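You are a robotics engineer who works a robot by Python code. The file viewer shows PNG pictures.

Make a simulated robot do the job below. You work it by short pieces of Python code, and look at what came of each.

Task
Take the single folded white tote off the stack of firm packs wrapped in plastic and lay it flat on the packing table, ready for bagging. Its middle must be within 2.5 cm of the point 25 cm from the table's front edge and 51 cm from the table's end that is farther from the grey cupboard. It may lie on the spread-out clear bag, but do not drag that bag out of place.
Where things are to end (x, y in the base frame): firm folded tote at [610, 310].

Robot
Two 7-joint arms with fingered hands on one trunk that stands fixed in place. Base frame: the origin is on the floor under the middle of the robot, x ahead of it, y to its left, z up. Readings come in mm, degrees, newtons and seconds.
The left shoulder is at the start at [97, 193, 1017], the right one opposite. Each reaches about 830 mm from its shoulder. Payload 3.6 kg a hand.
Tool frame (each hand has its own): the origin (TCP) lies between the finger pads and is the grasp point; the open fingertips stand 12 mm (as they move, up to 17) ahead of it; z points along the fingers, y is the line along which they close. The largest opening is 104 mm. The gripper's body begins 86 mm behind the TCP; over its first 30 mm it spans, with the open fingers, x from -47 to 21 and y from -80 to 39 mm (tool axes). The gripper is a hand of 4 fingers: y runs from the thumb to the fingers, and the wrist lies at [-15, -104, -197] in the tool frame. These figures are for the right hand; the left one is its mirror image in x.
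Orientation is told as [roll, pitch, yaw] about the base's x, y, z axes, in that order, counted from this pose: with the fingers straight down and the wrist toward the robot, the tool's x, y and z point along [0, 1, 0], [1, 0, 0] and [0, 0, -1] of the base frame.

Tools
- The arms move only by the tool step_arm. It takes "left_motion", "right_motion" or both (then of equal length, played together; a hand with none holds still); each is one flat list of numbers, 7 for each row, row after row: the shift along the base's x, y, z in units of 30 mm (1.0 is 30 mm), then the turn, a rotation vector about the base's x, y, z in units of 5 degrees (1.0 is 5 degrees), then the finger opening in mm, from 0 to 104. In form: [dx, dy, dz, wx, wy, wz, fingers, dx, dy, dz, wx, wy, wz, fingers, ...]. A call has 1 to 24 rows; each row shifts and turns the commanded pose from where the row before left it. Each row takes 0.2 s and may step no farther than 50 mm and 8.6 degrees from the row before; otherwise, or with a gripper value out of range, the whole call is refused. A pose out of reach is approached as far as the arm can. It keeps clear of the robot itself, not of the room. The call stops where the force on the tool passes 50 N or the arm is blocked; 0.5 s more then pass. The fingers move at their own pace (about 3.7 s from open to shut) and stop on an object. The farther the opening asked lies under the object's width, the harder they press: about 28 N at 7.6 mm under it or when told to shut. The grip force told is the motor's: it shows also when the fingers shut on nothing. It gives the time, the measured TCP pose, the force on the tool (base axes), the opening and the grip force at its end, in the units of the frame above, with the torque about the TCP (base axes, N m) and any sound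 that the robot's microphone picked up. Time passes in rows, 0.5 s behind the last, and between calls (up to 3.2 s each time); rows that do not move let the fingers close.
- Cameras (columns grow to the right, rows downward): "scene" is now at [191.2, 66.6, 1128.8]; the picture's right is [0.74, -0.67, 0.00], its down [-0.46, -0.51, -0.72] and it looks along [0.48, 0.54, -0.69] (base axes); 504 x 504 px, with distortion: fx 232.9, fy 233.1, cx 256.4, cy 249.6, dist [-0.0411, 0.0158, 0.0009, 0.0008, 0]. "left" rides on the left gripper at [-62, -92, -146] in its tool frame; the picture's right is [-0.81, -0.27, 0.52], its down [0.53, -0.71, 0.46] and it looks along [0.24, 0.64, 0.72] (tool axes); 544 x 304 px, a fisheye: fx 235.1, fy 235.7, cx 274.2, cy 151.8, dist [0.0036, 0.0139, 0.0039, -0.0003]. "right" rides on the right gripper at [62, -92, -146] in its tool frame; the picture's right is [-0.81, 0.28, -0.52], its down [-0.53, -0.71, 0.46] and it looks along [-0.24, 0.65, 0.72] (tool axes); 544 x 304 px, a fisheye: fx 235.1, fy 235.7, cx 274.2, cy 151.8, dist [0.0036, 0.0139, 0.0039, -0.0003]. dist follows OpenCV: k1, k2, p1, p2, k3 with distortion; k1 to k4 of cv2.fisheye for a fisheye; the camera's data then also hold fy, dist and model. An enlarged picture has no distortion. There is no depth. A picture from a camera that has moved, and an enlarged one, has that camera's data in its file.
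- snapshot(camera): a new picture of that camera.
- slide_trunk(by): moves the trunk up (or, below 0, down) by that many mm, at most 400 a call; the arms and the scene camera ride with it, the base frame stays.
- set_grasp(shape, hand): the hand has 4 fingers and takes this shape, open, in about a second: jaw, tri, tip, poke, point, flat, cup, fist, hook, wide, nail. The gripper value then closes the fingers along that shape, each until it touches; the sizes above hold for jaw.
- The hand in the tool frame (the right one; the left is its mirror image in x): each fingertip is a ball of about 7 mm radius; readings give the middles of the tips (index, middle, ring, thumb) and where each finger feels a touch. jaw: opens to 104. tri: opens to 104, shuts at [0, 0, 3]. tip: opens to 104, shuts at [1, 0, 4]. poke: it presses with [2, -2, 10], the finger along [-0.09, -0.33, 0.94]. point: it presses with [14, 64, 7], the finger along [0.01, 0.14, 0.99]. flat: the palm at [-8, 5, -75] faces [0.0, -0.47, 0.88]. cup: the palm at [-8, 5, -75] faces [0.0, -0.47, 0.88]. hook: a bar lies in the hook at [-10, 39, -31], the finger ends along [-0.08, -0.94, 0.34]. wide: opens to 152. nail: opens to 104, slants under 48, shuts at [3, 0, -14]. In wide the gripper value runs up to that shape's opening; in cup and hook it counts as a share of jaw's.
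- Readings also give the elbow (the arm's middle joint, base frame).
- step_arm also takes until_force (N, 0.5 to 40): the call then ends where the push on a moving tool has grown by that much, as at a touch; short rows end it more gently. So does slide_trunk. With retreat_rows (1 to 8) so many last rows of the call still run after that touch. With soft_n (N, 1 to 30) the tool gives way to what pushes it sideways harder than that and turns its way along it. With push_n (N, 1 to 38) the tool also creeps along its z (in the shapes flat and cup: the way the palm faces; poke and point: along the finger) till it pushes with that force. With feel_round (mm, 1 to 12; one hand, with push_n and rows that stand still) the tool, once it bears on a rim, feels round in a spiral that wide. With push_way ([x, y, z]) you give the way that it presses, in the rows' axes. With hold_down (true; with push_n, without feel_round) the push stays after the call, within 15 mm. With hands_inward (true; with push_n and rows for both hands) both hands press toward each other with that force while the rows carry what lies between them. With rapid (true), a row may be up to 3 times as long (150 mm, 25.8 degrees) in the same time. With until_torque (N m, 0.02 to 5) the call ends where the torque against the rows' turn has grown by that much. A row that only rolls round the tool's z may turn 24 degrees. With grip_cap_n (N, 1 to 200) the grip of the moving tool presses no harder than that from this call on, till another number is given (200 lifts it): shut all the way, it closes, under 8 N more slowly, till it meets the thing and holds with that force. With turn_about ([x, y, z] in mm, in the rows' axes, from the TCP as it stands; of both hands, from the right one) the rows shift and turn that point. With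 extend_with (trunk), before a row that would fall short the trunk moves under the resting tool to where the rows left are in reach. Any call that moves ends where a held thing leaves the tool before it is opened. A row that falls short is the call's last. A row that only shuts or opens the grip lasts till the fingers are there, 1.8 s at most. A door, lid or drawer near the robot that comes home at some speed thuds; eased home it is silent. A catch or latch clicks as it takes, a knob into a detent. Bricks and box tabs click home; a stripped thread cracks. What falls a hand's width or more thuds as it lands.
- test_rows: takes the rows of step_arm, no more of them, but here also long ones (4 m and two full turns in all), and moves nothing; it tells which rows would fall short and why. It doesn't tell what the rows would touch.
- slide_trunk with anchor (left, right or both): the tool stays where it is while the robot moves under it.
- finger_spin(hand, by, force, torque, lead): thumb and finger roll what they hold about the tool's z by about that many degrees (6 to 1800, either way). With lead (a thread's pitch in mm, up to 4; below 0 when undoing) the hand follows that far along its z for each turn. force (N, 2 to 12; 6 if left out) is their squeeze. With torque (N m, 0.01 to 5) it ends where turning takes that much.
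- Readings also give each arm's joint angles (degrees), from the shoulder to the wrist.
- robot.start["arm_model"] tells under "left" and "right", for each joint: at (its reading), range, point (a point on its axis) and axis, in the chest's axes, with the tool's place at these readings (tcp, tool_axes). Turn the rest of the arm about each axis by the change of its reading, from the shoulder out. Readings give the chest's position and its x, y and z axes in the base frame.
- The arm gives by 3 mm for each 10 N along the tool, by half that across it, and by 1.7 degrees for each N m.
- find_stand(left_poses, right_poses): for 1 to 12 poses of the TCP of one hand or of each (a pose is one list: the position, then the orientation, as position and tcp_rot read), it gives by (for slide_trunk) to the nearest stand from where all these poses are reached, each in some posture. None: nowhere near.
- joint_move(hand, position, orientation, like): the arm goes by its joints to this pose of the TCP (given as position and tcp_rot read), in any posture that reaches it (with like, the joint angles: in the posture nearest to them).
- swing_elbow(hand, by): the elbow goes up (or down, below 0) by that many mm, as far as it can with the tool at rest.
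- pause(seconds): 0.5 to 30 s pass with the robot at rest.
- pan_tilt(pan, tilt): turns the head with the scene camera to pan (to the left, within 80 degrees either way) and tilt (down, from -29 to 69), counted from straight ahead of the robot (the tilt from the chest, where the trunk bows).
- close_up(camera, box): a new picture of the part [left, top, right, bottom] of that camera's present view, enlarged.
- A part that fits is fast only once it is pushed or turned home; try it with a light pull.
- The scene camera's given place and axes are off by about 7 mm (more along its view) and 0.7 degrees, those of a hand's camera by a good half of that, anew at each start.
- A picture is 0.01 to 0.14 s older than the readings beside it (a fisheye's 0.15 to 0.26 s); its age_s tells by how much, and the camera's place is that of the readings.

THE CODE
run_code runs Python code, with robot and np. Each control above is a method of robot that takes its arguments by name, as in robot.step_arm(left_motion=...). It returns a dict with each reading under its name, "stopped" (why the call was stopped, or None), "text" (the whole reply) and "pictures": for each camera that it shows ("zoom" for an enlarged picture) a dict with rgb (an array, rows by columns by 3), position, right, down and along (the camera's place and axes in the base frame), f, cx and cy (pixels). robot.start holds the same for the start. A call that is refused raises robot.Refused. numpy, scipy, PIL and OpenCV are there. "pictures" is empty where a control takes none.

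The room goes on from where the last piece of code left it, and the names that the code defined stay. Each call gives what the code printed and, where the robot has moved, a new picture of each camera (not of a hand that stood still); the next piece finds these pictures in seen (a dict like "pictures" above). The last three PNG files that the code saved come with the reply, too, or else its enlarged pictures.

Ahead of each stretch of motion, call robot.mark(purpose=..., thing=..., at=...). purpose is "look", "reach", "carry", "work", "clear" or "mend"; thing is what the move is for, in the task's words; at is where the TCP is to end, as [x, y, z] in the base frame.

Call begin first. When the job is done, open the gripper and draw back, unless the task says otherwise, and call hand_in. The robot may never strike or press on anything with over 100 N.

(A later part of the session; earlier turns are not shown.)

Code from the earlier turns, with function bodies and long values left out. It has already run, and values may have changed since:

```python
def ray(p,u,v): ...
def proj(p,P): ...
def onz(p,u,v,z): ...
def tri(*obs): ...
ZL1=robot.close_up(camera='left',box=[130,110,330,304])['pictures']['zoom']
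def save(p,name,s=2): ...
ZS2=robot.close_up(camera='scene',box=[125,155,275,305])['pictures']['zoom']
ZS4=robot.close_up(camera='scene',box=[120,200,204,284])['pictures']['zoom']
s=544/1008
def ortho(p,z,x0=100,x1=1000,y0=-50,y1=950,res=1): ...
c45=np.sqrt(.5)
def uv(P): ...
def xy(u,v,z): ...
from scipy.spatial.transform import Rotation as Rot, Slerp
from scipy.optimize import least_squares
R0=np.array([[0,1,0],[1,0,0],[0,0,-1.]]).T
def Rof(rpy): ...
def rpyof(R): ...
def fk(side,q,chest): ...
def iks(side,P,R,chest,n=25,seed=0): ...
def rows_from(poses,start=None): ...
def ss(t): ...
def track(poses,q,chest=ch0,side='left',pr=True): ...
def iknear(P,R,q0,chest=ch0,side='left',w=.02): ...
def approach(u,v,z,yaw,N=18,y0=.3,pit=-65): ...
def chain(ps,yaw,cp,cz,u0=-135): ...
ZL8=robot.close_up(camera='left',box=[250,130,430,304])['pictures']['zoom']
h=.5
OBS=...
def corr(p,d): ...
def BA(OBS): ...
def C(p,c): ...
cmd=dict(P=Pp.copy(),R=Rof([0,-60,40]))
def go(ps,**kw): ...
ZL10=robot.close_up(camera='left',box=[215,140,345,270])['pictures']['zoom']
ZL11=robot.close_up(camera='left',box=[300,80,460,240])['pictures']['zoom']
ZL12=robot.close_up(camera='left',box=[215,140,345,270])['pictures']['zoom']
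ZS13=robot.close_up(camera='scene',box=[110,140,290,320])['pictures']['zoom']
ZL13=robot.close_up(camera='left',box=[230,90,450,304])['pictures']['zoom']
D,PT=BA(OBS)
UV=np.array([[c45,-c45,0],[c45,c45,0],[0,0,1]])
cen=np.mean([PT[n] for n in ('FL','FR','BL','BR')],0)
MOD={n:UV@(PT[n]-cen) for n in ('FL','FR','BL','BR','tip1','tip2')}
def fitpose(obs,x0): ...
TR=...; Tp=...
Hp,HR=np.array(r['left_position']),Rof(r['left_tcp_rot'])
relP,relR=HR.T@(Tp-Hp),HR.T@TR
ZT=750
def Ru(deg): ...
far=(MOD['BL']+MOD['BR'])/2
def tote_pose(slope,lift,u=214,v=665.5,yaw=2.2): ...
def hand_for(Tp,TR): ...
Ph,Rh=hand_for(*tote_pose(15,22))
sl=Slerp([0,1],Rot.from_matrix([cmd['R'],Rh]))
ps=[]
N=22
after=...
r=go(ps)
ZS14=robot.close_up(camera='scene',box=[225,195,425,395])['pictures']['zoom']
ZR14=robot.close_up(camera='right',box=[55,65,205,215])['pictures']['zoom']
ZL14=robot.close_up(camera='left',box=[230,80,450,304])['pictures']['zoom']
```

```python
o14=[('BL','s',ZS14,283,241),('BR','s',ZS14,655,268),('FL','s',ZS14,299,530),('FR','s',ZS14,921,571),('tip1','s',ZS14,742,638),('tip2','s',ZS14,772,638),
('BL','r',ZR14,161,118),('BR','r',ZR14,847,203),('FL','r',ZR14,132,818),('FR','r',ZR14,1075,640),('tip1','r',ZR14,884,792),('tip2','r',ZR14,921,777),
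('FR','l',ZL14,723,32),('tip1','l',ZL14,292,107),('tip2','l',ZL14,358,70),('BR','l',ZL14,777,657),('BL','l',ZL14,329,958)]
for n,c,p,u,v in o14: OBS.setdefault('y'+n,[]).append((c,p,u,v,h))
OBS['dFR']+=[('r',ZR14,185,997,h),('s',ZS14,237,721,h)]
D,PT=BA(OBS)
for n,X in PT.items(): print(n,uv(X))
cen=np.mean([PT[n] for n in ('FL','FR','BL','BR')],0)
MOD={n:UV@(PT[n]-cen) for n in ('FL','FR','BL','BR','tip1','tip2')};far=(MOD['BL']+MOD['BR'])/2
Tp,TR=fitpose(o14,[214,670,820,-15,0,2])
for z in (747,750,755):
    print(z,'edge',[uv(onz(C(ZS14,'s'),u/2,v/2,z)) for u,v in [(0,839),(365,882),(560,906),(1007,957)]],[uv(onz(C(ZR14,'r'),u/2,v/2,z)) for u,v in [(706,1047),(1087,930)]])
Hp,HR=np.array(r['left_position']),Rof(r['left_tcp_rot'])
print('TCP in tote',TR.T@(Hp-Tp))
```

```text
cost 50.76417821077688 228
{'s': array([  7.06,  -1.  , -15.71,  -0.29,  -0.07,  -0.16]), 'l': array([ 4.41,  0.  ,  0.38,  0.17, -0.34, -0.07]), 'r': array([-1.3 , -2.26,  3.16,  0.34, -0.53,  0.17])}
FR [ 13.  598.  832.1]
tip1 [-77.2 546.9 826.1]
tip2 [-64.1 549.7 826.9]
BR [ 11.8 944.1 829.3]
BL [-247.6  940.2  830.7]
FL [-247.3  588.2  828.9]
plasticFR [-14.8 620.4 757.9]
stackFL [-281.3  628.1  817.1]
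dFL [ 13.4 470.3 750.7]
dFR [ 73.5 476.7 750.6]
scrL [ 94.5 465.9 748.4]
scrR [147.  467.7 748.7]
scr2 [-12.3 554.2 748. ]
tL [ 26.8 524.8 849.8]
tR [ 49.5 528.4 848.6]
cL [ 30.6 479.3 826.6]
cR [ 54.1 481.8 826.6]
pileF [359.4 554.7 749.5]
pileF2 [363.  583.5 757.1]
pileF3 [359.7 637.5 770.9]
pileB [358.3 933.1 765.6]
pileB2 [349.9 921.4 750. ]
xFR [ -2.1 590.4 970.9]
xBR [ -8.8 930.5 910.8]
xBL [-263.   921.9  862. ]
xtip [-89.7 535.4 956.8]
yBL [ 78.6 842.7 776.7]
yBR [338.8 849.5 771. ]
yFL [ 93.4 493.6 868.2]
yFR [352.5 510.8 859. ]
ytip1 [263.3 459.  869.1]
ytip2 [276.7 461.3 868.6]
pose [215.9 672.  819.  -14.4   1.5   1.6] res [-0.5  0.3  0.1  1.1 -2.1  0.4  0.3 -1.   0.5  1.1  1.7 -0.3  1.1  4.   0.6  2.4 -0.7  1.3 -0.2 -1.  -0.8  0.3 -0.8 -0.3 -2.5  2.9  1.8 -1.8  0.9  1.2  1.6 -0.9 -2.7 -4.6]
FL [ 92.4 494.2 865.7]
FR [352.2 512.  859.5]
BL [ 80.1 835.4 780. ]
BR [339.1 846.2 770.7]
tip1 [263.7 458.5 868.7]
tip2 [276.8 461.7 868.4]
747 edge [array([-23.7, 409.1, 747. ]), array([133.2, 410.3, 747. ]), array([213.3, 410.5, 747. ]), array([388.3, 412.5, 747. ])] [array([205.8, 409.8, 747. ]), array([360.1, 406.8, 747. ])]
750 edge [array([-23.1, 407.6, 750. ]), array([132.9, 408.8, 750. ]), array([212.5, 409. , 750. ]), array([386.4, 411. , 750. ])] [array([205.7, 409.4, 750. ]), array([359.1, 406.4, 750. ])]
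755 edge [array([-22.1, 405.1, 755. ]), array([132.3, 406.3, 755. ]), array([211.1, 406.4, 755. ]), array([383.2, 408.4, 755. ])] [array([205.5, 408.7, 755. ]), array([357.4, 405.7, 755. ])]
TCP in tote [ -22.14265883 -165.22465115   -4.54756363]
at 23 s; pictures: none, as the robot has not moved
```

```python
def tool_pt(p,pos,rpy,u,v,x):
    o,d=ray(p,u/2,v/2);R=Rof(rpy);o=R.T@(o-np.array(pos));d=R.T@d
    return (o+d*(x-o[0])/d[0]).round(1)
for g,p,pos,rpy,ip,tip,mcp in [(104,ZL8,[267.2,467.6,861.9],[-.1,-60.1,40.1],(205,618),(232,725),(5,505)),(32,ZL10,[332,524.1,829.9],[.4,-65.9,39.6],(542,690),(555,660),(240,720)),(2,ZL12,[332.5,522,833.2],[1.5,-67.5,38.6],(502,525),(510,515),(230,600))]:
    print(g,'IP',tool_pt(p,pos,rpy,*ip,-9),'tip',tool_pt(p,pos,rpy,*tip,0),'mcp',tool_pt(p,pos,rpy,*mcp,0))
# open thumb from the first scene zoom (hand at start pose)
for nm,(u,v),x in [('tip',(125,545),0),('IP',(137,482),-9),('mcp',(140,335),0),('base',(160,150),0)]:
    print(nm,tool_pt(C(ZS2,'s'),[297.2,425.6,949.2],[0,0,0],u,v,x))
print('IP tri',R0.T@(tri((C(ZS4,'s'),298/2,321/2),(C(ZL1,'l'),822*s,624*s))[0]-[297.2,425.6,949.2]))
print('MCP tri',R0.T@(tri((C(ZS4,'s'),303/2,45/2),(C(ZL1,'l'),622*s,515*s))[0]-[297.2,425.6,949.2]))
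```

```text
104 IP [ -9.  -57.  -24.6] tip [  0.  -64.9  -6.5] mcp [  0.  -43.3 -47.9]
32 IP [ -9.  -40.9 -31. ] tip [  0.  -28.2  -6.6] mcp [  0.  -44.3 -56.7]
2 IP [ -9.  -27.9 -27.7] tip [  0.  -14.6  -4.7] mcp [  0.  -37.1 -54. ]
tip [  0.  -60.7   2.6]
IP [ -9.  -54.9 -17.4]
mcp [  0.  -43.  -48.2]
base [  0.  -27.7 -88.1]
IP tri [ -9.4 -55.4 -17.5]
MCP tri [ -2.4 -43.1 -51.1]
at 23 s; pictures: none, as the robot has not moved
```

```python
def Rv(deg): return Rot.from_rotvec(UV[1]*np.radians(deg)).as_matrix()
E0=(PT['yBL']+PT['yBR'])/2; arm=cmd['P']-E0; print(uv(E0),uv(arm))
Rs=cmd['R'].copy();Ps=cmd['P'].copy()
drop=E0[2]-754; total=Ps[2]-817; Lr=np.hypot(*uv(arm)[1:])
ps=[];N=10
for i in range(1,N+1):
    a=ss(i/N);dz=total*a
    d1=min(dz,drop);d2=dz-d1
    ang=np.degrees(np.arcsin(arm[2]/Lr)-np.arcsin((arm[2]-d2)/Lr))
    k=min(1,1.3*d1/drop)
    P=E0+xy(-2*k,3*k,-d1)+Ru(ang)@arm
    R=Ru(-14*d2/(total-drop))@Rv(-1.4*k)@Rs
    ps.append((P,R,0));print(uv(P),(UV@R)[:,2].round(2))
robot.mark(purpose="carry",thing="folded white tote",at=[float(x) for x in ps[-1][0].round()])
r=go(ps)
ZS15=robot.close_up(camera='scene',box=[225,195,425,395])['pictures']['zoom']; save(ZS15,'a.png')
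ZR15=robot.close_up(camera='right',box=[55,65,205,215])['pictures']['zoom']; save(ZR15,'b.png')
ZL15=robot.close_up(camera='left',box=[230,80,450,304])['pictures']['zoom']; save(ZL15,'c.png')
```

```text
[208.7 846.1 773.9] [  -8.8 -334.3   83.3]
[199.7 512.  856. ] [ 0.1   0.99 -0.09]
[199.3 512.6 853. ] [ 0.1   0.99 -0.09]
[198.8 513.5 848.5] [ 0.1   0.99 -0.09]
[198.  514.5 843. ] [ 0.1   0.99 -0.08]
[197.9 514.7 837.1] [ 0.1   0.99 -0.09]
[197.9 513.3 831.1] [ 0.1   0.98 -0.16]
[197.9 512.1 825.7] [ 0.1   0.97 -0.22]
[197.9 511.2 821.2] [ 0.1   0.96 -0.27]
[197.9 510.6 818.1] [ 0.1   0.95 -0.31]
[197.9 510.4 817. ] [ 0.1   0.94 -0.32]
time: 25.3
left_position: [499.3, 221.5, 817.9]
left_tcp_rot: [19.9, -70.1, 17.9]
left_wrist_force: [-0.2, 1.0, -0.5]
left_torque: [0.06, -0.07, 0.01]
left_finger_gap: 0.0
left_gripper_force: 27.8
left_shape: jaw
left_fingertips: [[-5.5, 5.1, 3.2], [10.6, 3.8, 3.6], [27.2, 2.4, -1.3], [0.1, -8.2, 1.7]]
left_touch: [[-5.8, 0.4, 5.2], [10.2, -1.1, 3.4], [26.8, -2.1, -1.0], [-0.6, -3.8, 1.3]]
left_joint angles: [23.8, 12.4, -28.1, 107.1, 78.4, 64.9, -92.3]
left_elbow: [59.3, 245.4, 797.2]
left joints allow a turn about the tool's z of: [80.0, -110.0]
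trunk travel left (down, up): [-335.0, 201.0]
chest position: [64.1, -1.1, 1114.7]
stopped None uv [196.4 509.7 817.9]
at 25 s; pictures: scene, left, a.png, b.png, c.png
```

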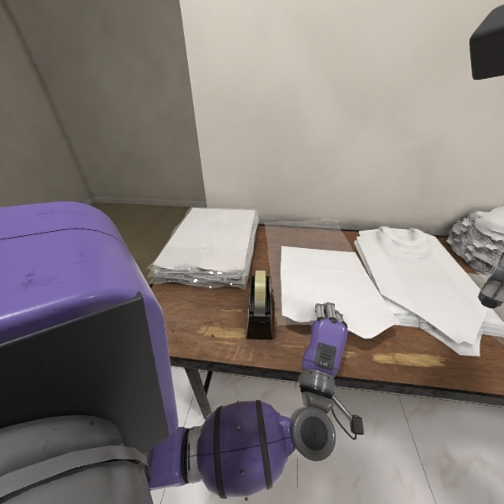

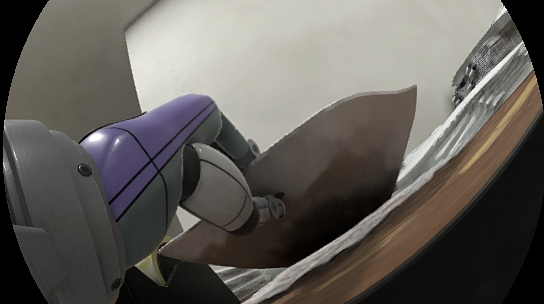

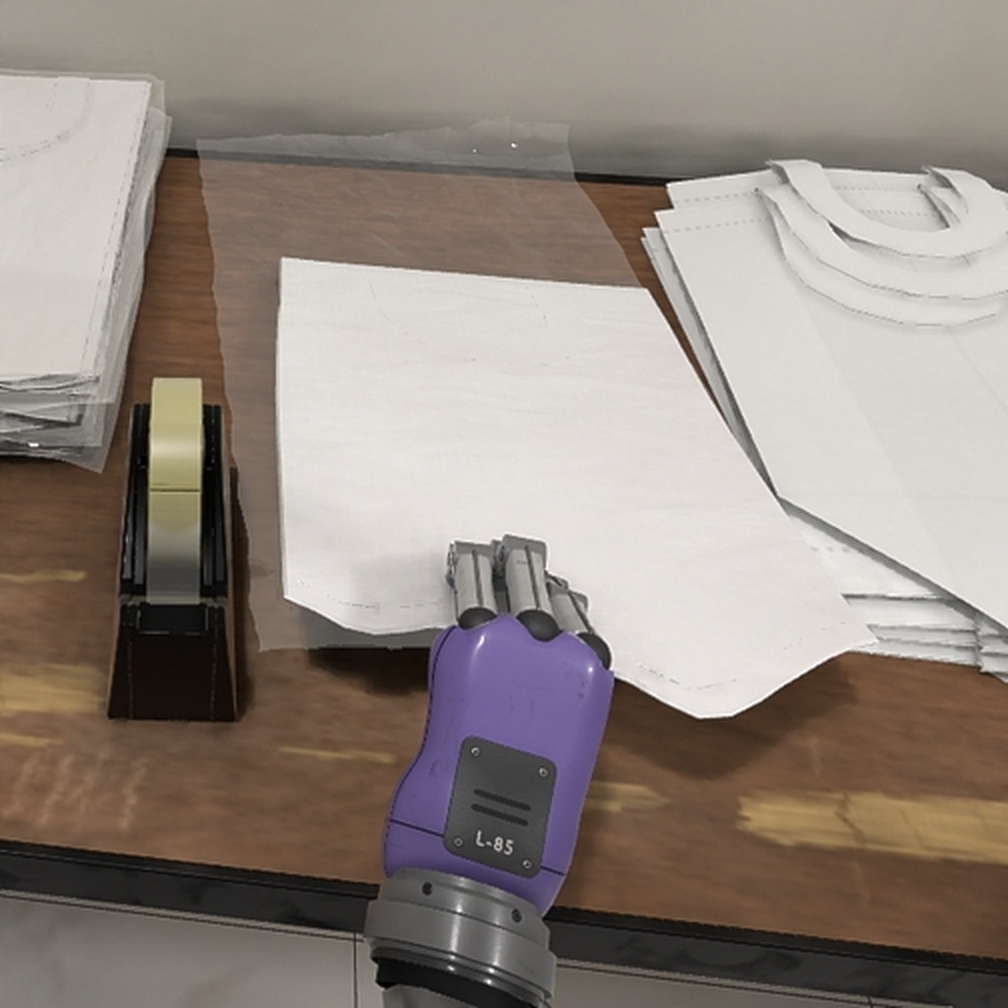

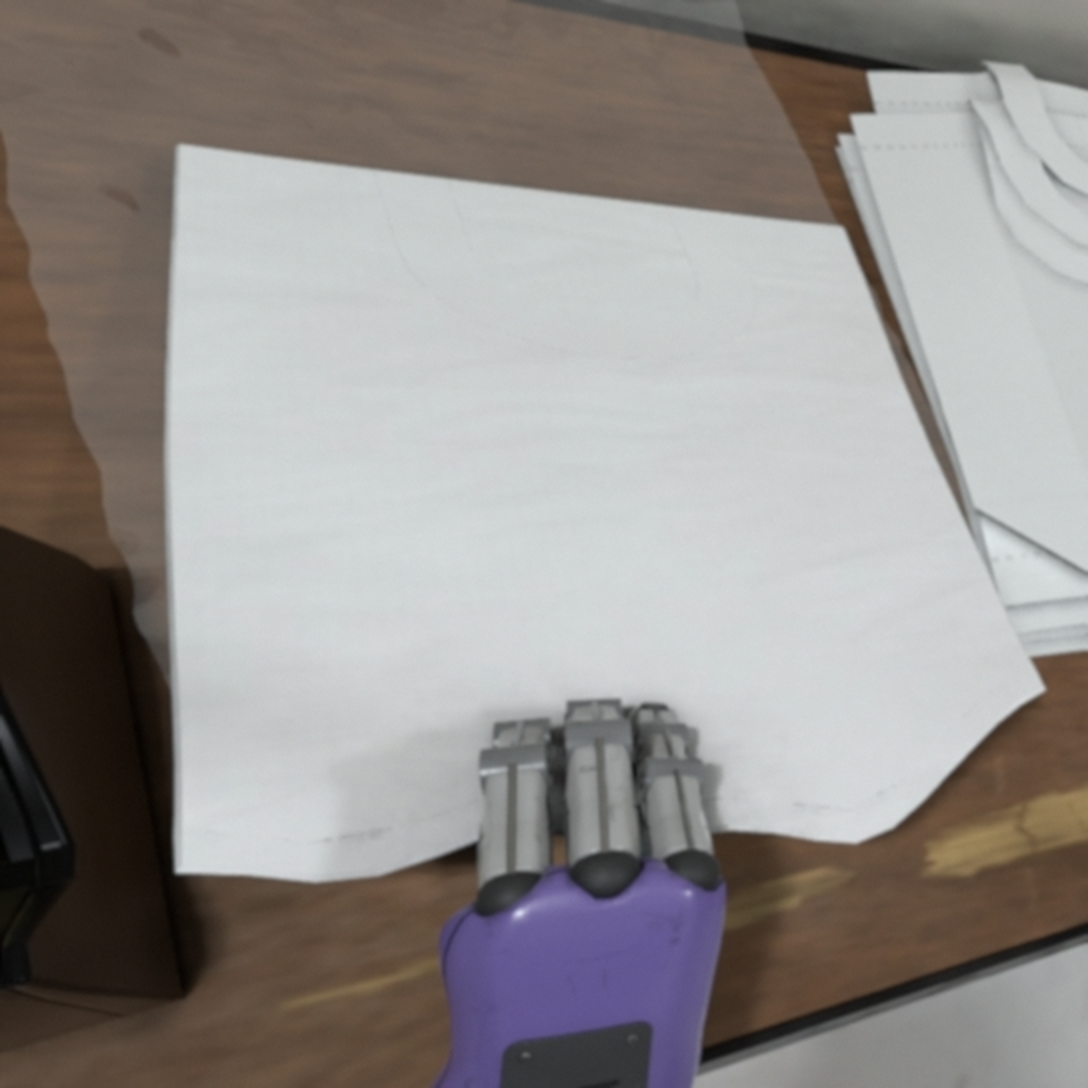

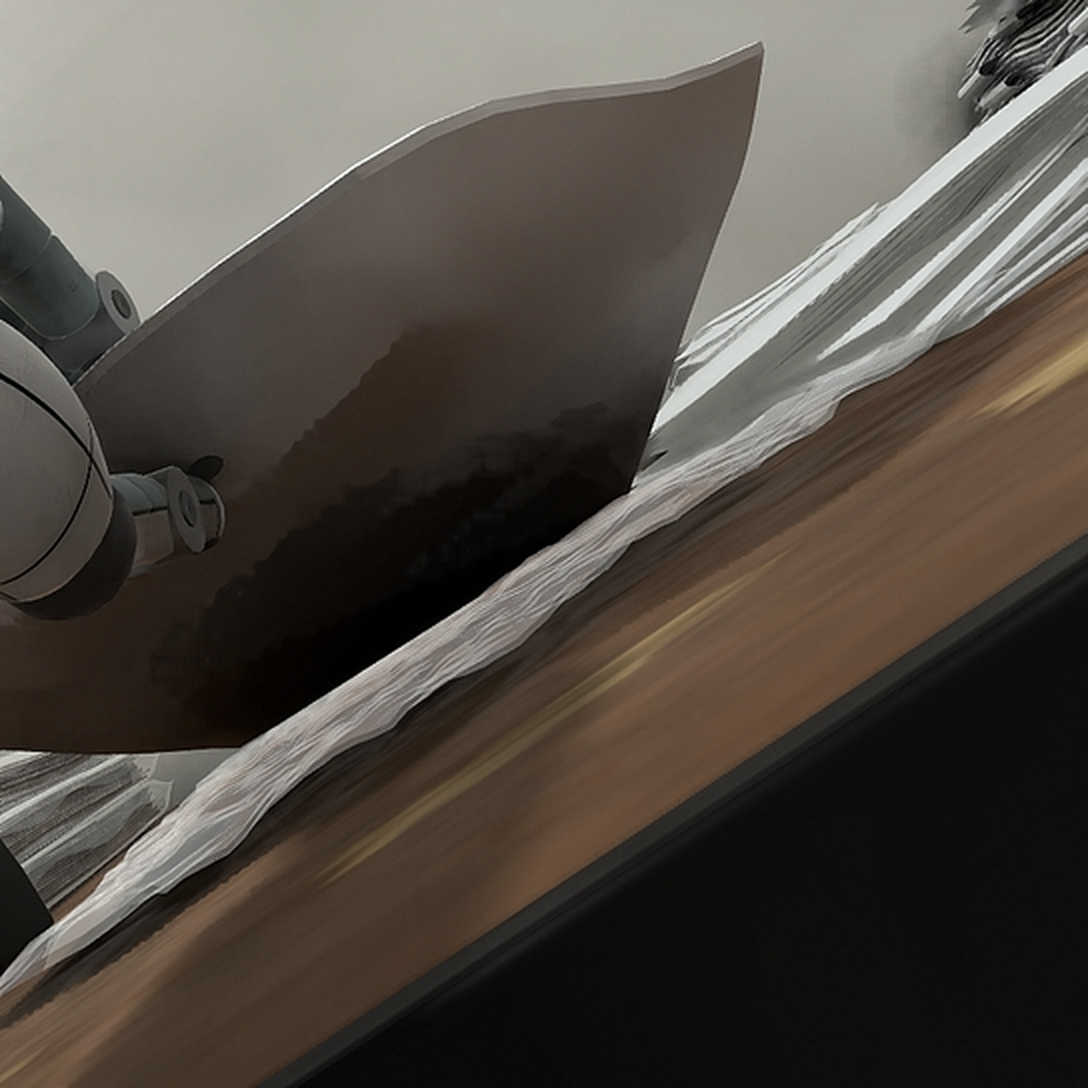

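```python
o15=[('BL','s',ZS15,281,258),('BR','s',ZS15,647,289),('FL','s',ZS15,285,598),('FR','s',ZS15,877,642),('tip1','s',ZS15,699,718),('tip2','s',ZS15,730,716),
('BL','r',ZR15,177,145),('BR','r',ZR15,843,226),('FL','r',ZR15,175,872),('FR','r',ZR15,1046,689),('tip1','r',ZR15,857,843),('tip2','r',ZR15,892,830)]
Tp,TR=fitpose(o15,[214,670,790,-10,0,2])
for n in ('BL','BR','FL','FR','tip1'):
    print(n,uv(tri(*[(C(p,c),u/2,v/2) for m,c,p,u,v in o15 if m==n])[0]))
print('bag FL before/after',uv(onz(C(ZS14,'s'),243/2,654/2,751)),uv(onz(C(ZS15,'s'),260/2,651/2,751)))
print('table edge from left cam',[uv(onz(C(ZL15,'l'),u/2,v/2,750)) for u,v in [(287,1087),(1087,535),(310,1087),(1087,555)]])
Ps,Rs=cmd['P'].copy(),cmd['R'].copy()
for dp in (10,14,18):
    R=Ru(-dp)@Rv(-4)@Rs
    print(dp,'thumb tip',uv(R@[0,-59,2]),'edge contact',uv(R@[0,-38,-38]),'now',uv(Rs@[0,-5,-42]))
```

```text
pose [214.5 672.9 789.   -9.8   2.2   1.1] res [-0.  -1.1  0.3 -0.  -1.8 -0.4 -0.  -0.   0.6  0.7  0.7  0.2 -0.1  0.5  0.4  0.3  0.2  0.2 -1.2 -0.1  0.2  0.2  0.1 -1.3]
FL [ 89.5 493.4 823.1]
FR [349.4 508.7 814.6]
BL [ 80.1 840.5 765.1]
BR [339.1 849.2 753.1]
tip1 [260.4 455.6 820.7]
tip2 [273.5 458.8 820.5]
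BL [ 80.  844.4 760.6]
BR [339.3 850.2 752. ]
FL [ 90.8 492.1 825. ]
FR [350.4 508.6 814. ]
tip1 [260.1 455.6 821.3]
bag FL before/after [ 75.  513.2 751. ] [ 83.2 516.3 751. ]
table edge from left cam [array([208.5, 393.6, 750. ]), array([264.1, 398.5, 750. ]), array([210.5, 391.8, 750. ]), array([262. , 395.9, 750. ])]
10 thumb tip [ -5.3 -25.6 -52.9] edge contact [ -8.2 -50.8 -15.5] now [ -4.9 -41.1   8.8]
14 thumb tip [ -5.3 -29.3 -51. ] edge contact [ -8.2 -51.8 -11.9] now [ -4.9 -41.1   8.8]
18 thumb tip [ -5.3 -32.8 -48.8] edge contact [ -8.2 -52.5  -8.3] now [ -4.9 -41.1   8.8]
at 25 s; pictures: none, as the robot has not moved
```

```python
ps=[];N=14
for i in range(1,N+1):
    a=ss(i/N)
    ps.append((Ps+xy(1*a,5*a,-4*a),Ru(-12*a)@Rv(-4*a)@Rs,104))
robot.mark(purpose="clear",thing="folded white tote",at=[float(x) for x in xy(199,450,812).round()])
r=go(ps,until_force=6)
ZS16=robot.close_up(camera='scene',box=[225,195,425,395])['pictures']['zoom']; save(ZS16,'a.png')
ZR16=robot.close_up(camera='right',box=[55,65,205,215])['pictures']['zoom']; save(ZR16,'b.png')
ZL16=robot.close_up(camera='left',box=[200,130,380,304])['pictures']['zoom']; save(ZL16,'c.png')
```

```text
time: 28.3
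left_position: [504.9, 223.5, 812.1]
left_tcp_rot: [2.4, -60.0, 34.4]
left_wrist_force: [0.1, -0.1, 0.3]
left_torque: [0.02, -0.02, 0.02]
left_finger_gap: 97.3
left_gripper_force: 0.1
left_shape: jaw
left_fingertips: [[-5.5, 58.0, 2.7], [11.1, 58.5, 4.2], [28.1, 58.4, -0.2], [0.0, -60.1, 0.6]]
left_joint angles: [24.4, 11.5, -26.7, 113.5, 94.0, 64.9, -100.1]
left_elbow: [66.7, 243.9, 795.7]
left joints allow a turn about the tool's z of: [80.0, -90.0]
trunk travel left (down, up): [-335.0, 201.0]
chest position: [64.1, -1.0, 1114.5]
stopped None uv [199.  515.1 812.1]
at 30 s; pictures: scene, left, a.png, b.png, c.png
```

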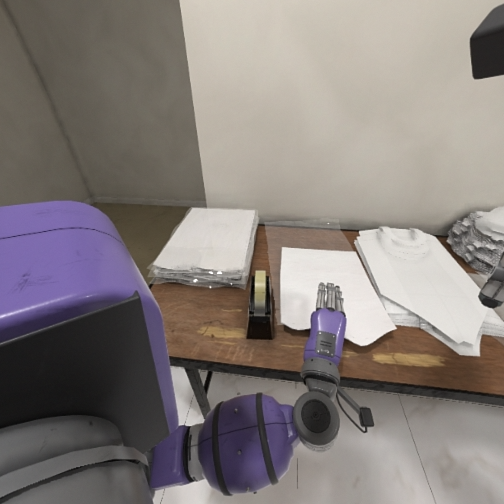

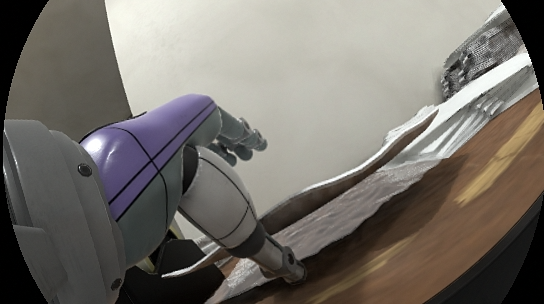

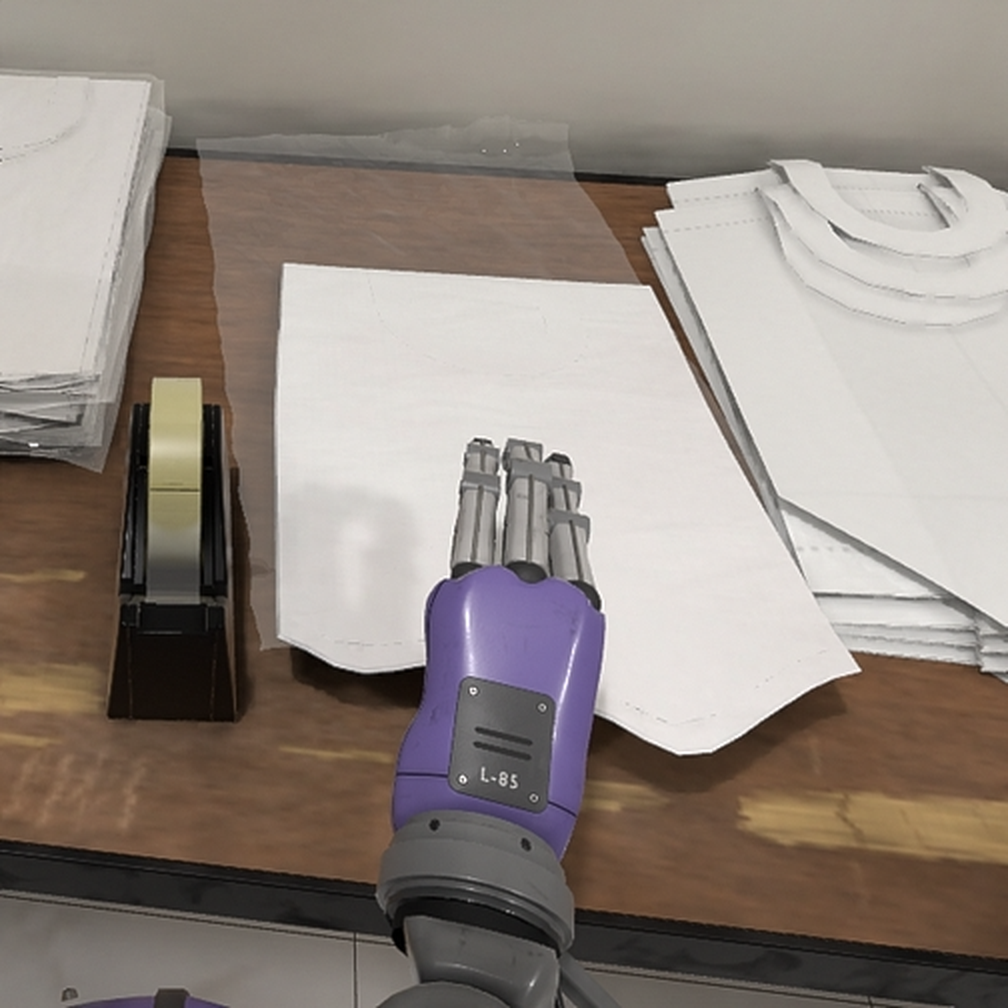

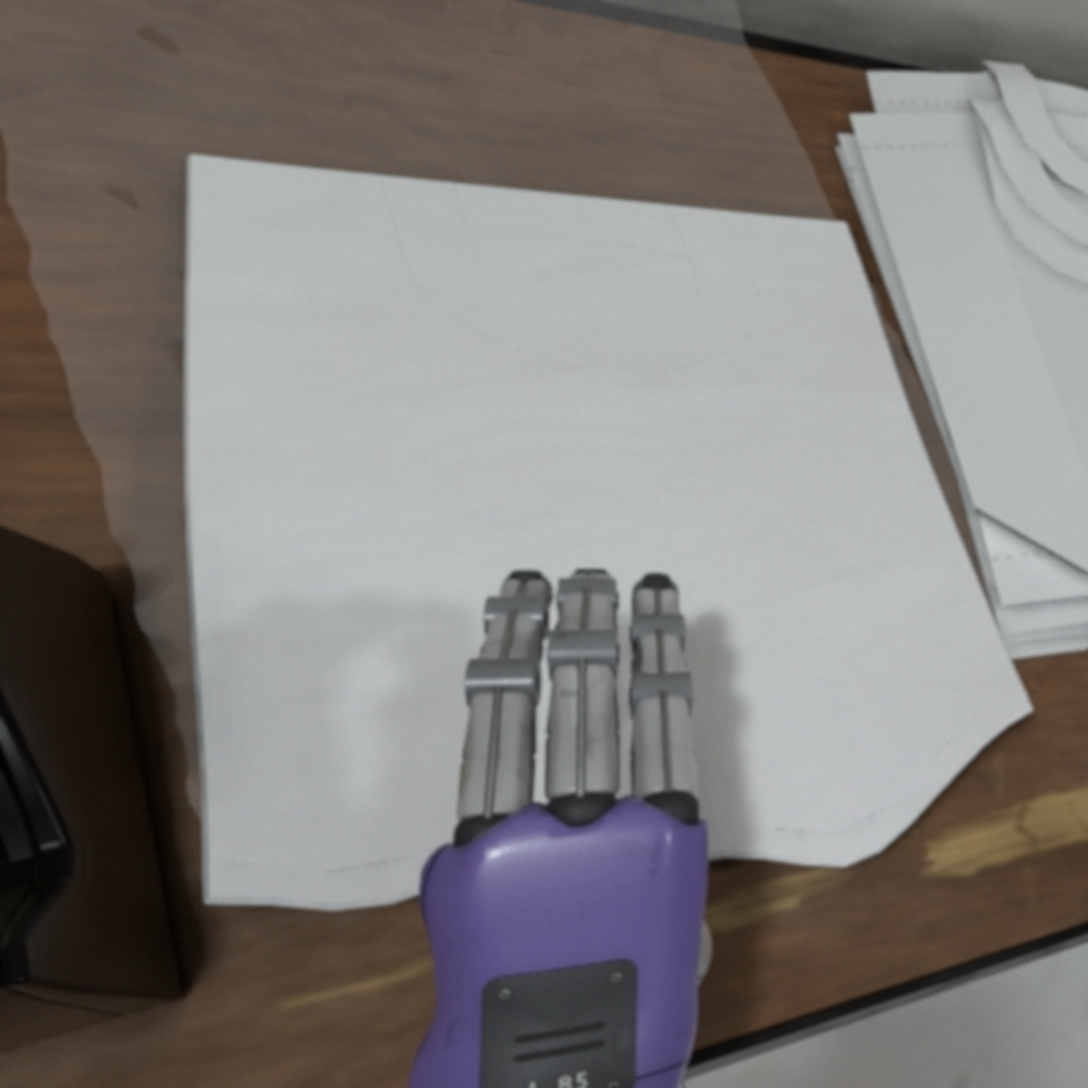

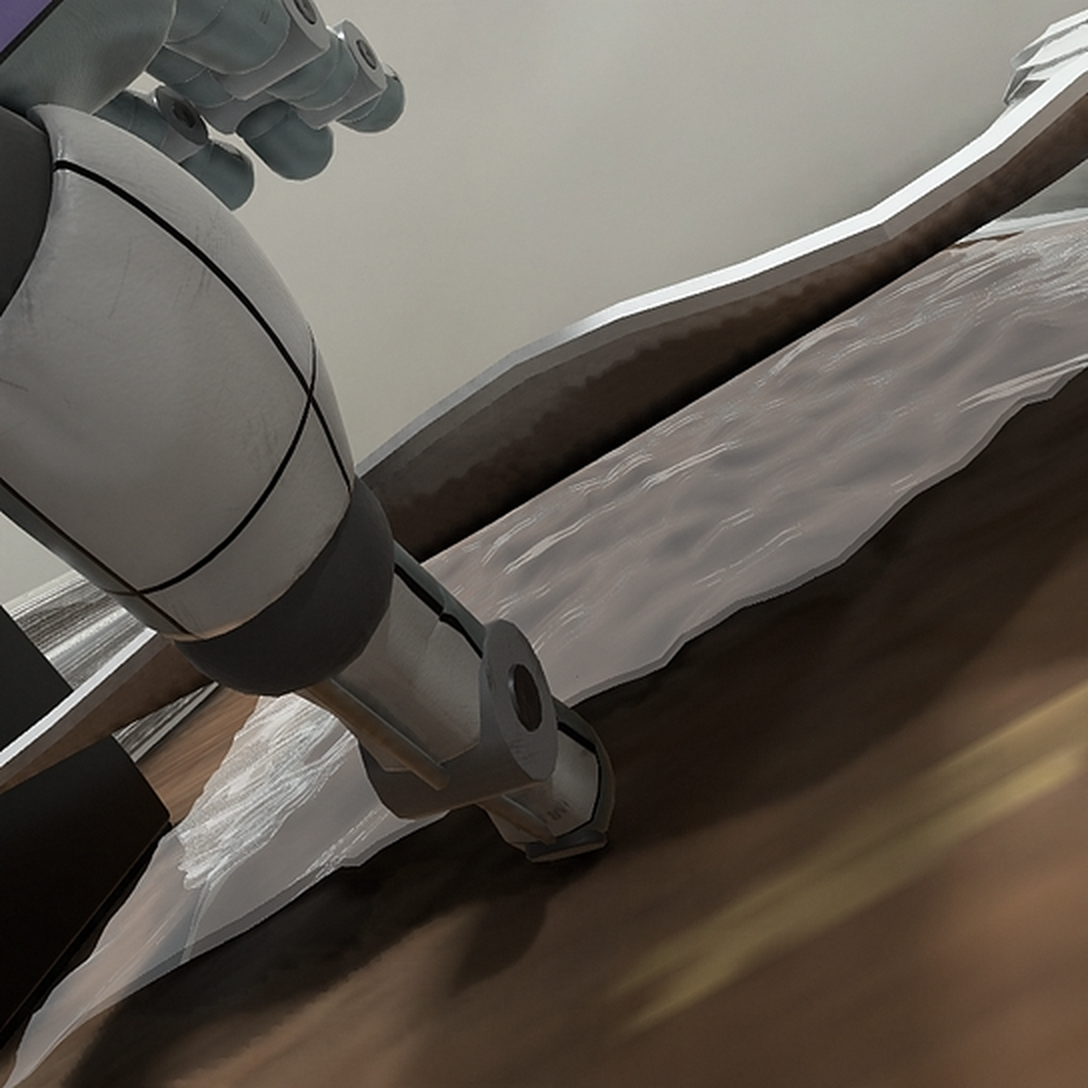

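```python
Ps,Rs=cmd['P'].copy(),cmd['R'].copy();th=np.array([0,-59.5,1.5]);T0=Ps+Rs@th;print(uv(T0))
ps=[];N=11
for i in range(1,N+1):
    t=i/N;a=.5*t+.5*ss(t)
    R=Ru(-14*min(1,a*1.6))@Rs
    ps.append((T0+xy(0,-42*a,1.5*a)-R@th,R,104))
t_=robot.test_rows(left_motion=rows_from(ps))['text'];print(t_)
if t_.startswith('every row'):
    robot.mark(purpose="clear",thing="folded white tote",at=[float(x) for x in ps[-1][0].round()])
    r=go(ps)
    ZS17=robot.close_up(camera='scene',box=[225,195,425,395])['pictures']['zoom']; save(ZS17,'a.png')
    ZR17=robot.close_up(camera='right',box=[55,65,205,215])['pictures']['zoom']; save(ZR17,'b.png')
    ZL17=robot.close_up(camera='left',box=[200,130,380,304])['pictures']['zoom']; save(ZL17,'c.png')
```

```text
[193.4 487.2 760.8]
every row is in reach
left fingertips at the last pose, as now bent (base frame): [[521.0, 223.0, 846.0], [512.0, 237.0, 845.0], [499.0, 249.0, 848.0], [451.0, 177.0, 762.0]]
time: 34.1
left_position: [483.6, 202.3, 806.6]
left_tcp_rot: [-1.3, -45.8, 37.1]
left_wrist_force: [0.6, -0.2, -0.2]
left_torque: [0.01, 0.02, -0.01]
left_finger_gap: 97.3
left_gripper_force: 0.1
left_shape: jaw
left_fingertips: [[-5.5, 58.0, 2.7], [11.1, 58.5, 4.2], [28.1, 58.4, -0.2], [0.0, -60.1, 0.6]]
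left_joint angles: [25.5, 12.5, -30.7, 123.2, 111.2, 75.0, -112.7]
left_elbow: [68.3, 247.7, 794.7]
left joints allow a turn about the tool's z of: [70.0, -80.0]
trunk travel left (down, up): [-335.0, 201.0]
chest position: [65.3, -0.1, 1113.5]
stopped None uv [198.9 485.  806.6]
at 35 s; pictures: scene, left, a.png, b.png, c.png
```

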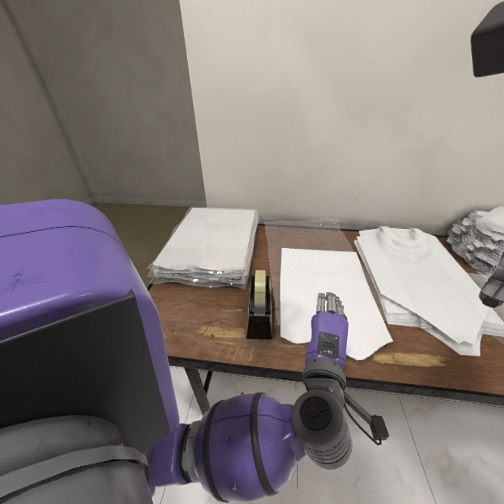

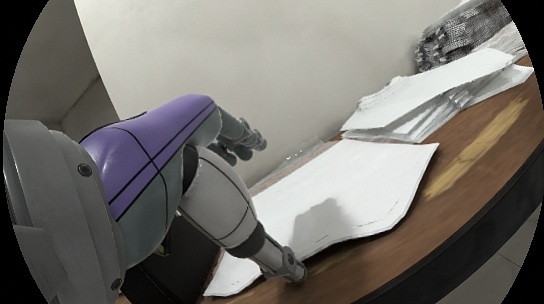

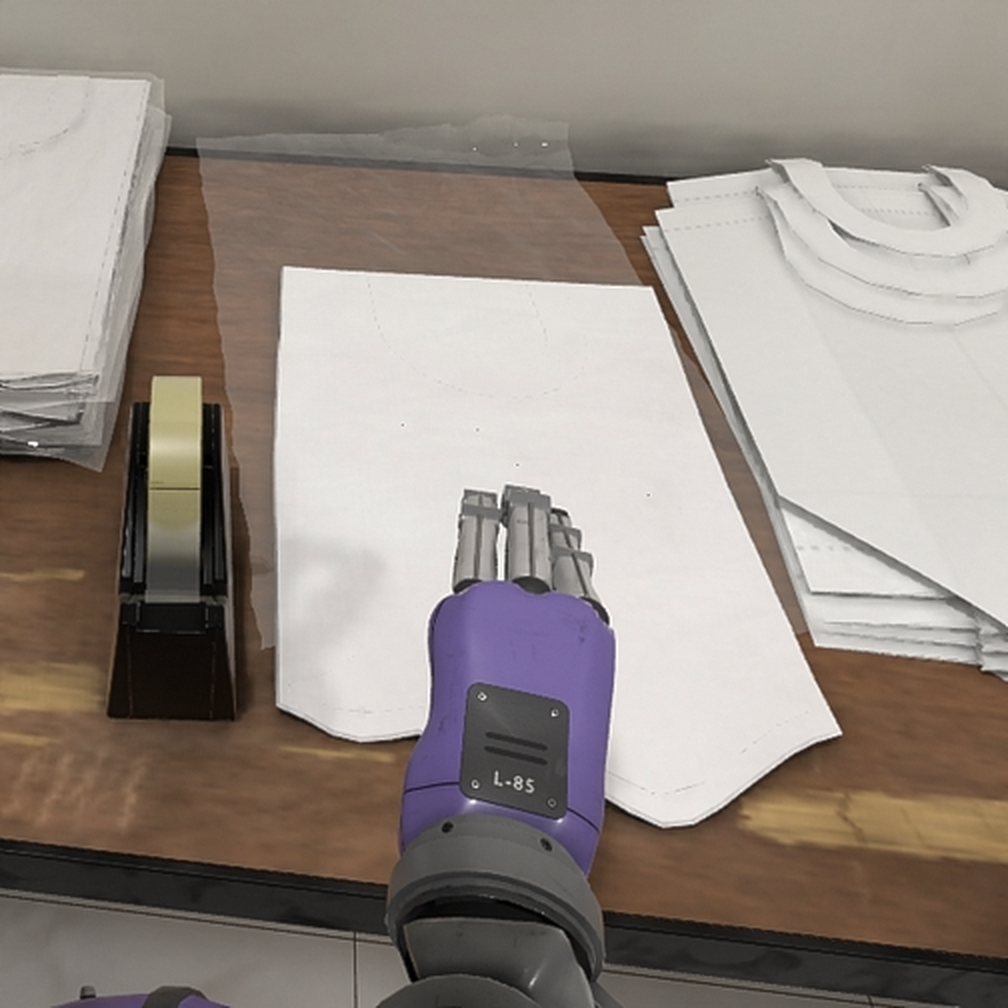

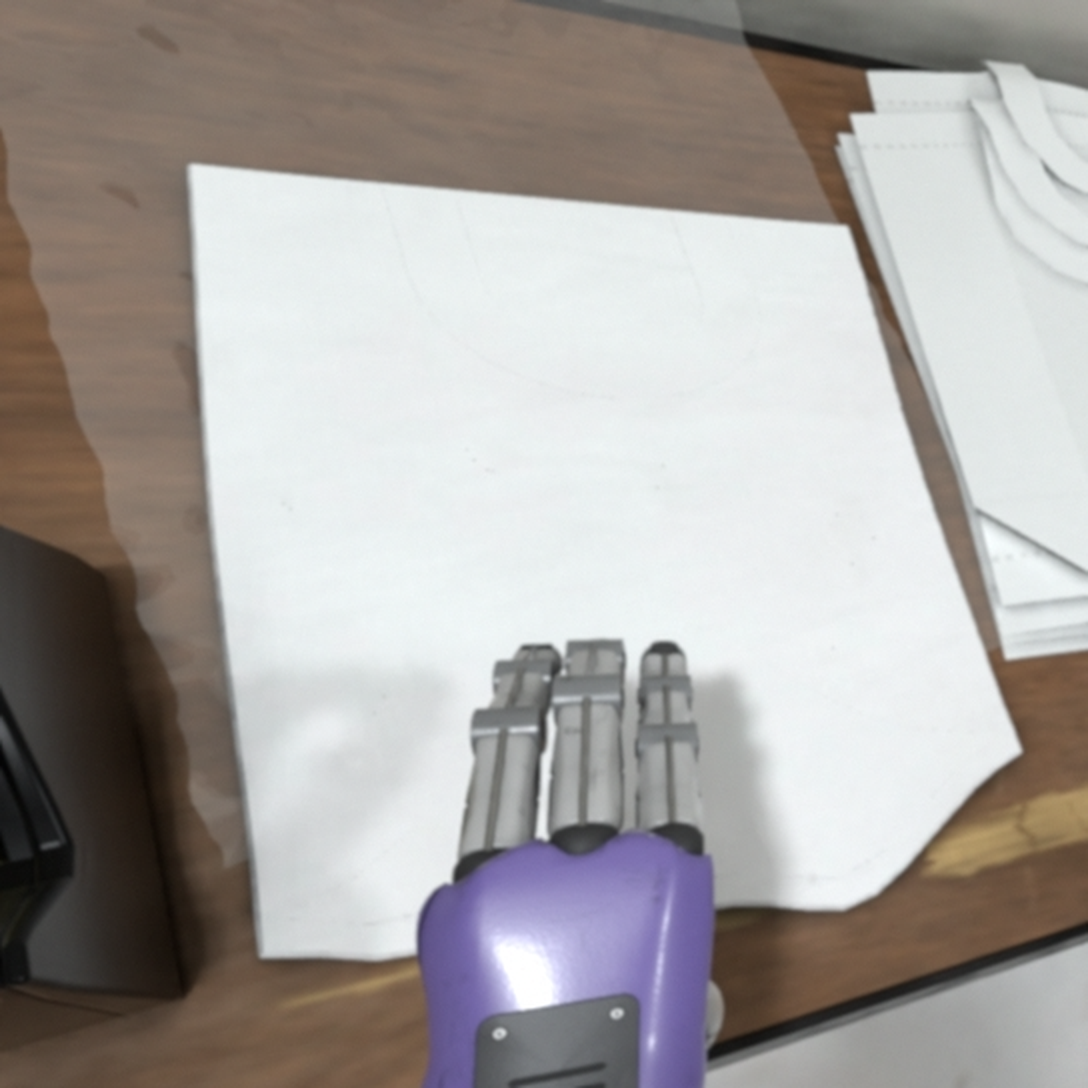

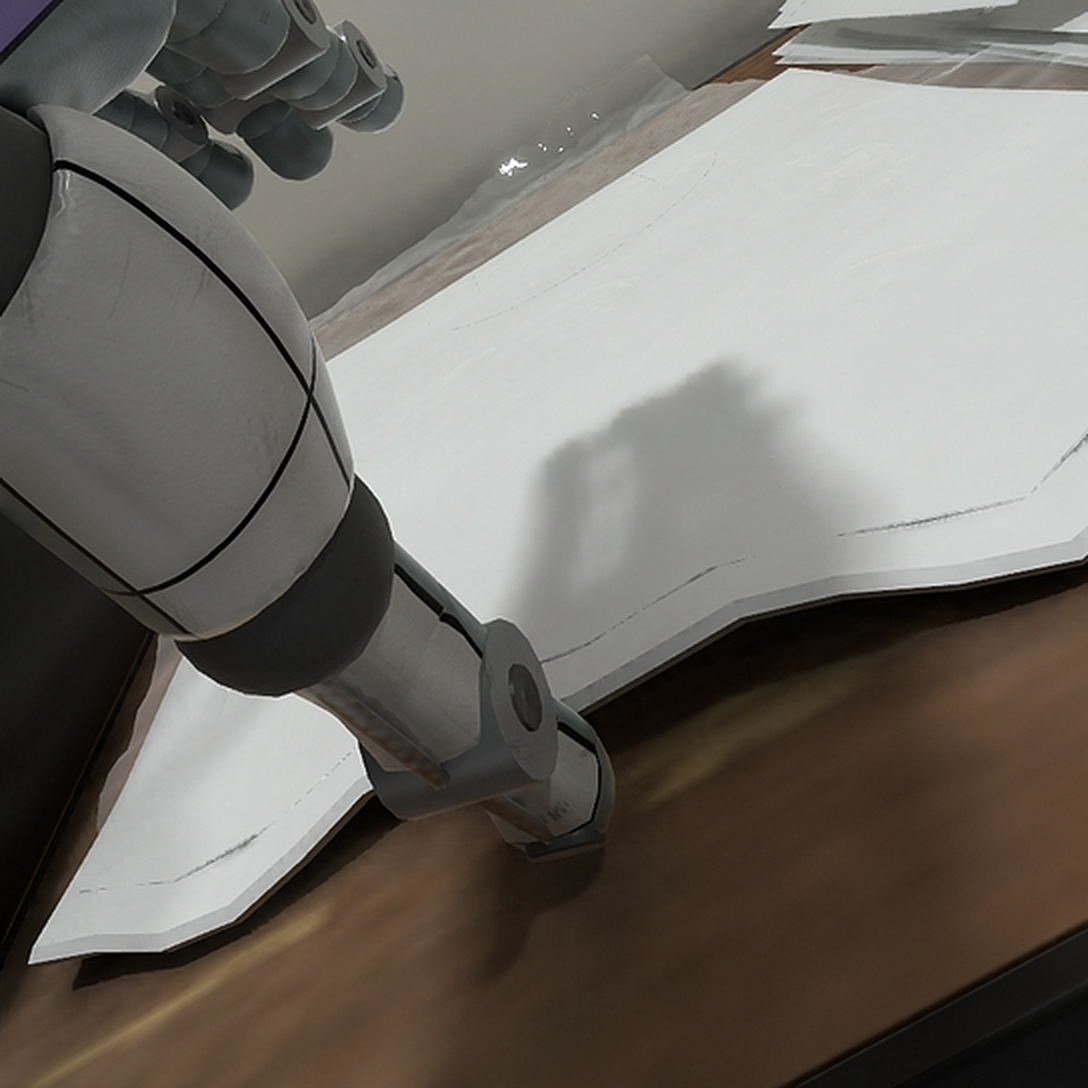

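```python
o17=[('BL','s',ZS17,282,267),('BR','s',ZS17,652,287),('FL','s',ZS17,276,706),('FR','s',ZS17,843,734),('tip1','s',ZS17,664,827),('tip2','s',ZS17,695,824),
('BL','r',ZR17,188,164),('BR','r',ZR17,849,226),('FL','r',ZR17,259,957),('FR','r',ZR17,1022,751),('tip1','r',ZR17,845,910),('tip2','r',ZR17,880,893),('FL','l',ZL17,29,964),('BR','l',ZL17,790,70)]
Tp,TR=fitpose(o17,[214,670,755,0,0,2])
for nm,off in [('corner centre',0),('area centre',-12),('box centre',-22)]:
    M=Tp+TR@[0,off,0];print(nm,M.round(1),'off by',np.hypot(*(M[:2]-[610,310])).round(1))
M=Tp+TR@[0,-14,0]
Ps,Rs=cmd['P'].copy(),cmd['R'].copy()
ps=[(Ps+xy(-10*ss(i/10),-45*ss(i/8),125*ss(i/10)),Ru(14*ss(i/10))@Rs,104) for i in range(1,11)]
t_=robot.test_rows(left_motion=rows_from(ps))['text'];print(t_)
if np.hypot(*(M[:2]-[610,310]))<12 and t_.startswith('every row'):
    robot.mark(purpose="clear",thing="folded white tote",at=[float(x) for x in ps[-1][0].round()])
    r=go(ps)
    ZS18=robot.close_up(camera='scene',box=[225,195,425,395])['pictures']['zoom']; save(ZS18,'a.png')
    ZR18=robot.close_up(camera='right',box=[55,65,205,215])['pictures']['zoom']; save(ZR18,'b.png')
    ZS19=robot.close_up(camera='scene',box=[140,180,280,320])['pictures']['zoom']; save(ZS19,'c.png')
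```

```text
pose [215.3 665.7 757.    0.3  -0.2   1.5] res [-0.6 -0.  -0.1 -0.5 -1.6  0.7 -0.5 -0.3  0.1  1.5 -0.3  0.9 -1.5  2.7 -0.8 -0.1 -1.   1.4 -0.2  0.4  0.5  0.9 -1.3  1.3  2.4 -3.1  0.4 -2.1]
FL [ 90.4 482.9 754.2]
FR [350.3 499.6 758.3]
BL [ 80.6 834.8 758. ]
BR [339.8 845.6 757.5]
tip1 [261.5 446.2 751.7]
tip2 [274.5 449.4 752.5]
corner centre [623.  318.5 757. ] off by 15.5
area centre [614.7 309.8 756.9] off by 4.7
box centre [607.8 302.5 756.9] off by 7.8
every row is in reach
left fingertips at the last pose, as now bent (base frame): [[474.0, 190.0, 979.0], [465.0, 205.0, 980.0], [452.0, 216.0, 983.0], [420.0, 161.0, 879.0]]
time: 39.8
left_position: [444.2, 176.1, 930.4]
left_tcp_rot: [2.6, -59.5, 33.9]
left_wrist_force: [-0.1, -0.3, -0.8]
left_torque: [0.01, 0.0, -0.01]
left_finger_gap: 97.3
left_gripper_force: 0.1
left_shape: jaw
left_fingertips: [[-5.5, 58.0, 2.7], [11.1, 58.5, 4.2], [28.1, 58.4, -0.2], [0.0, -60.1, 0.6]]
left_joint angles: [29.5, 12.3, -42.2, 137.3, 96.9, 81.6, -127.3]
left_elbow: [85.3, 241.7, 792.6]
left joints allow a turn about the tool's z of: [20.0, -90.0]
trunk travel left (down, up): [-335.0, 201.0]
chest position: [65.1, -0.8, 1114.1]
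stopped None uv [189.6 438.6 930.4]
at 41 s; pictures: scene, left, a.png, b.png, c.png
```

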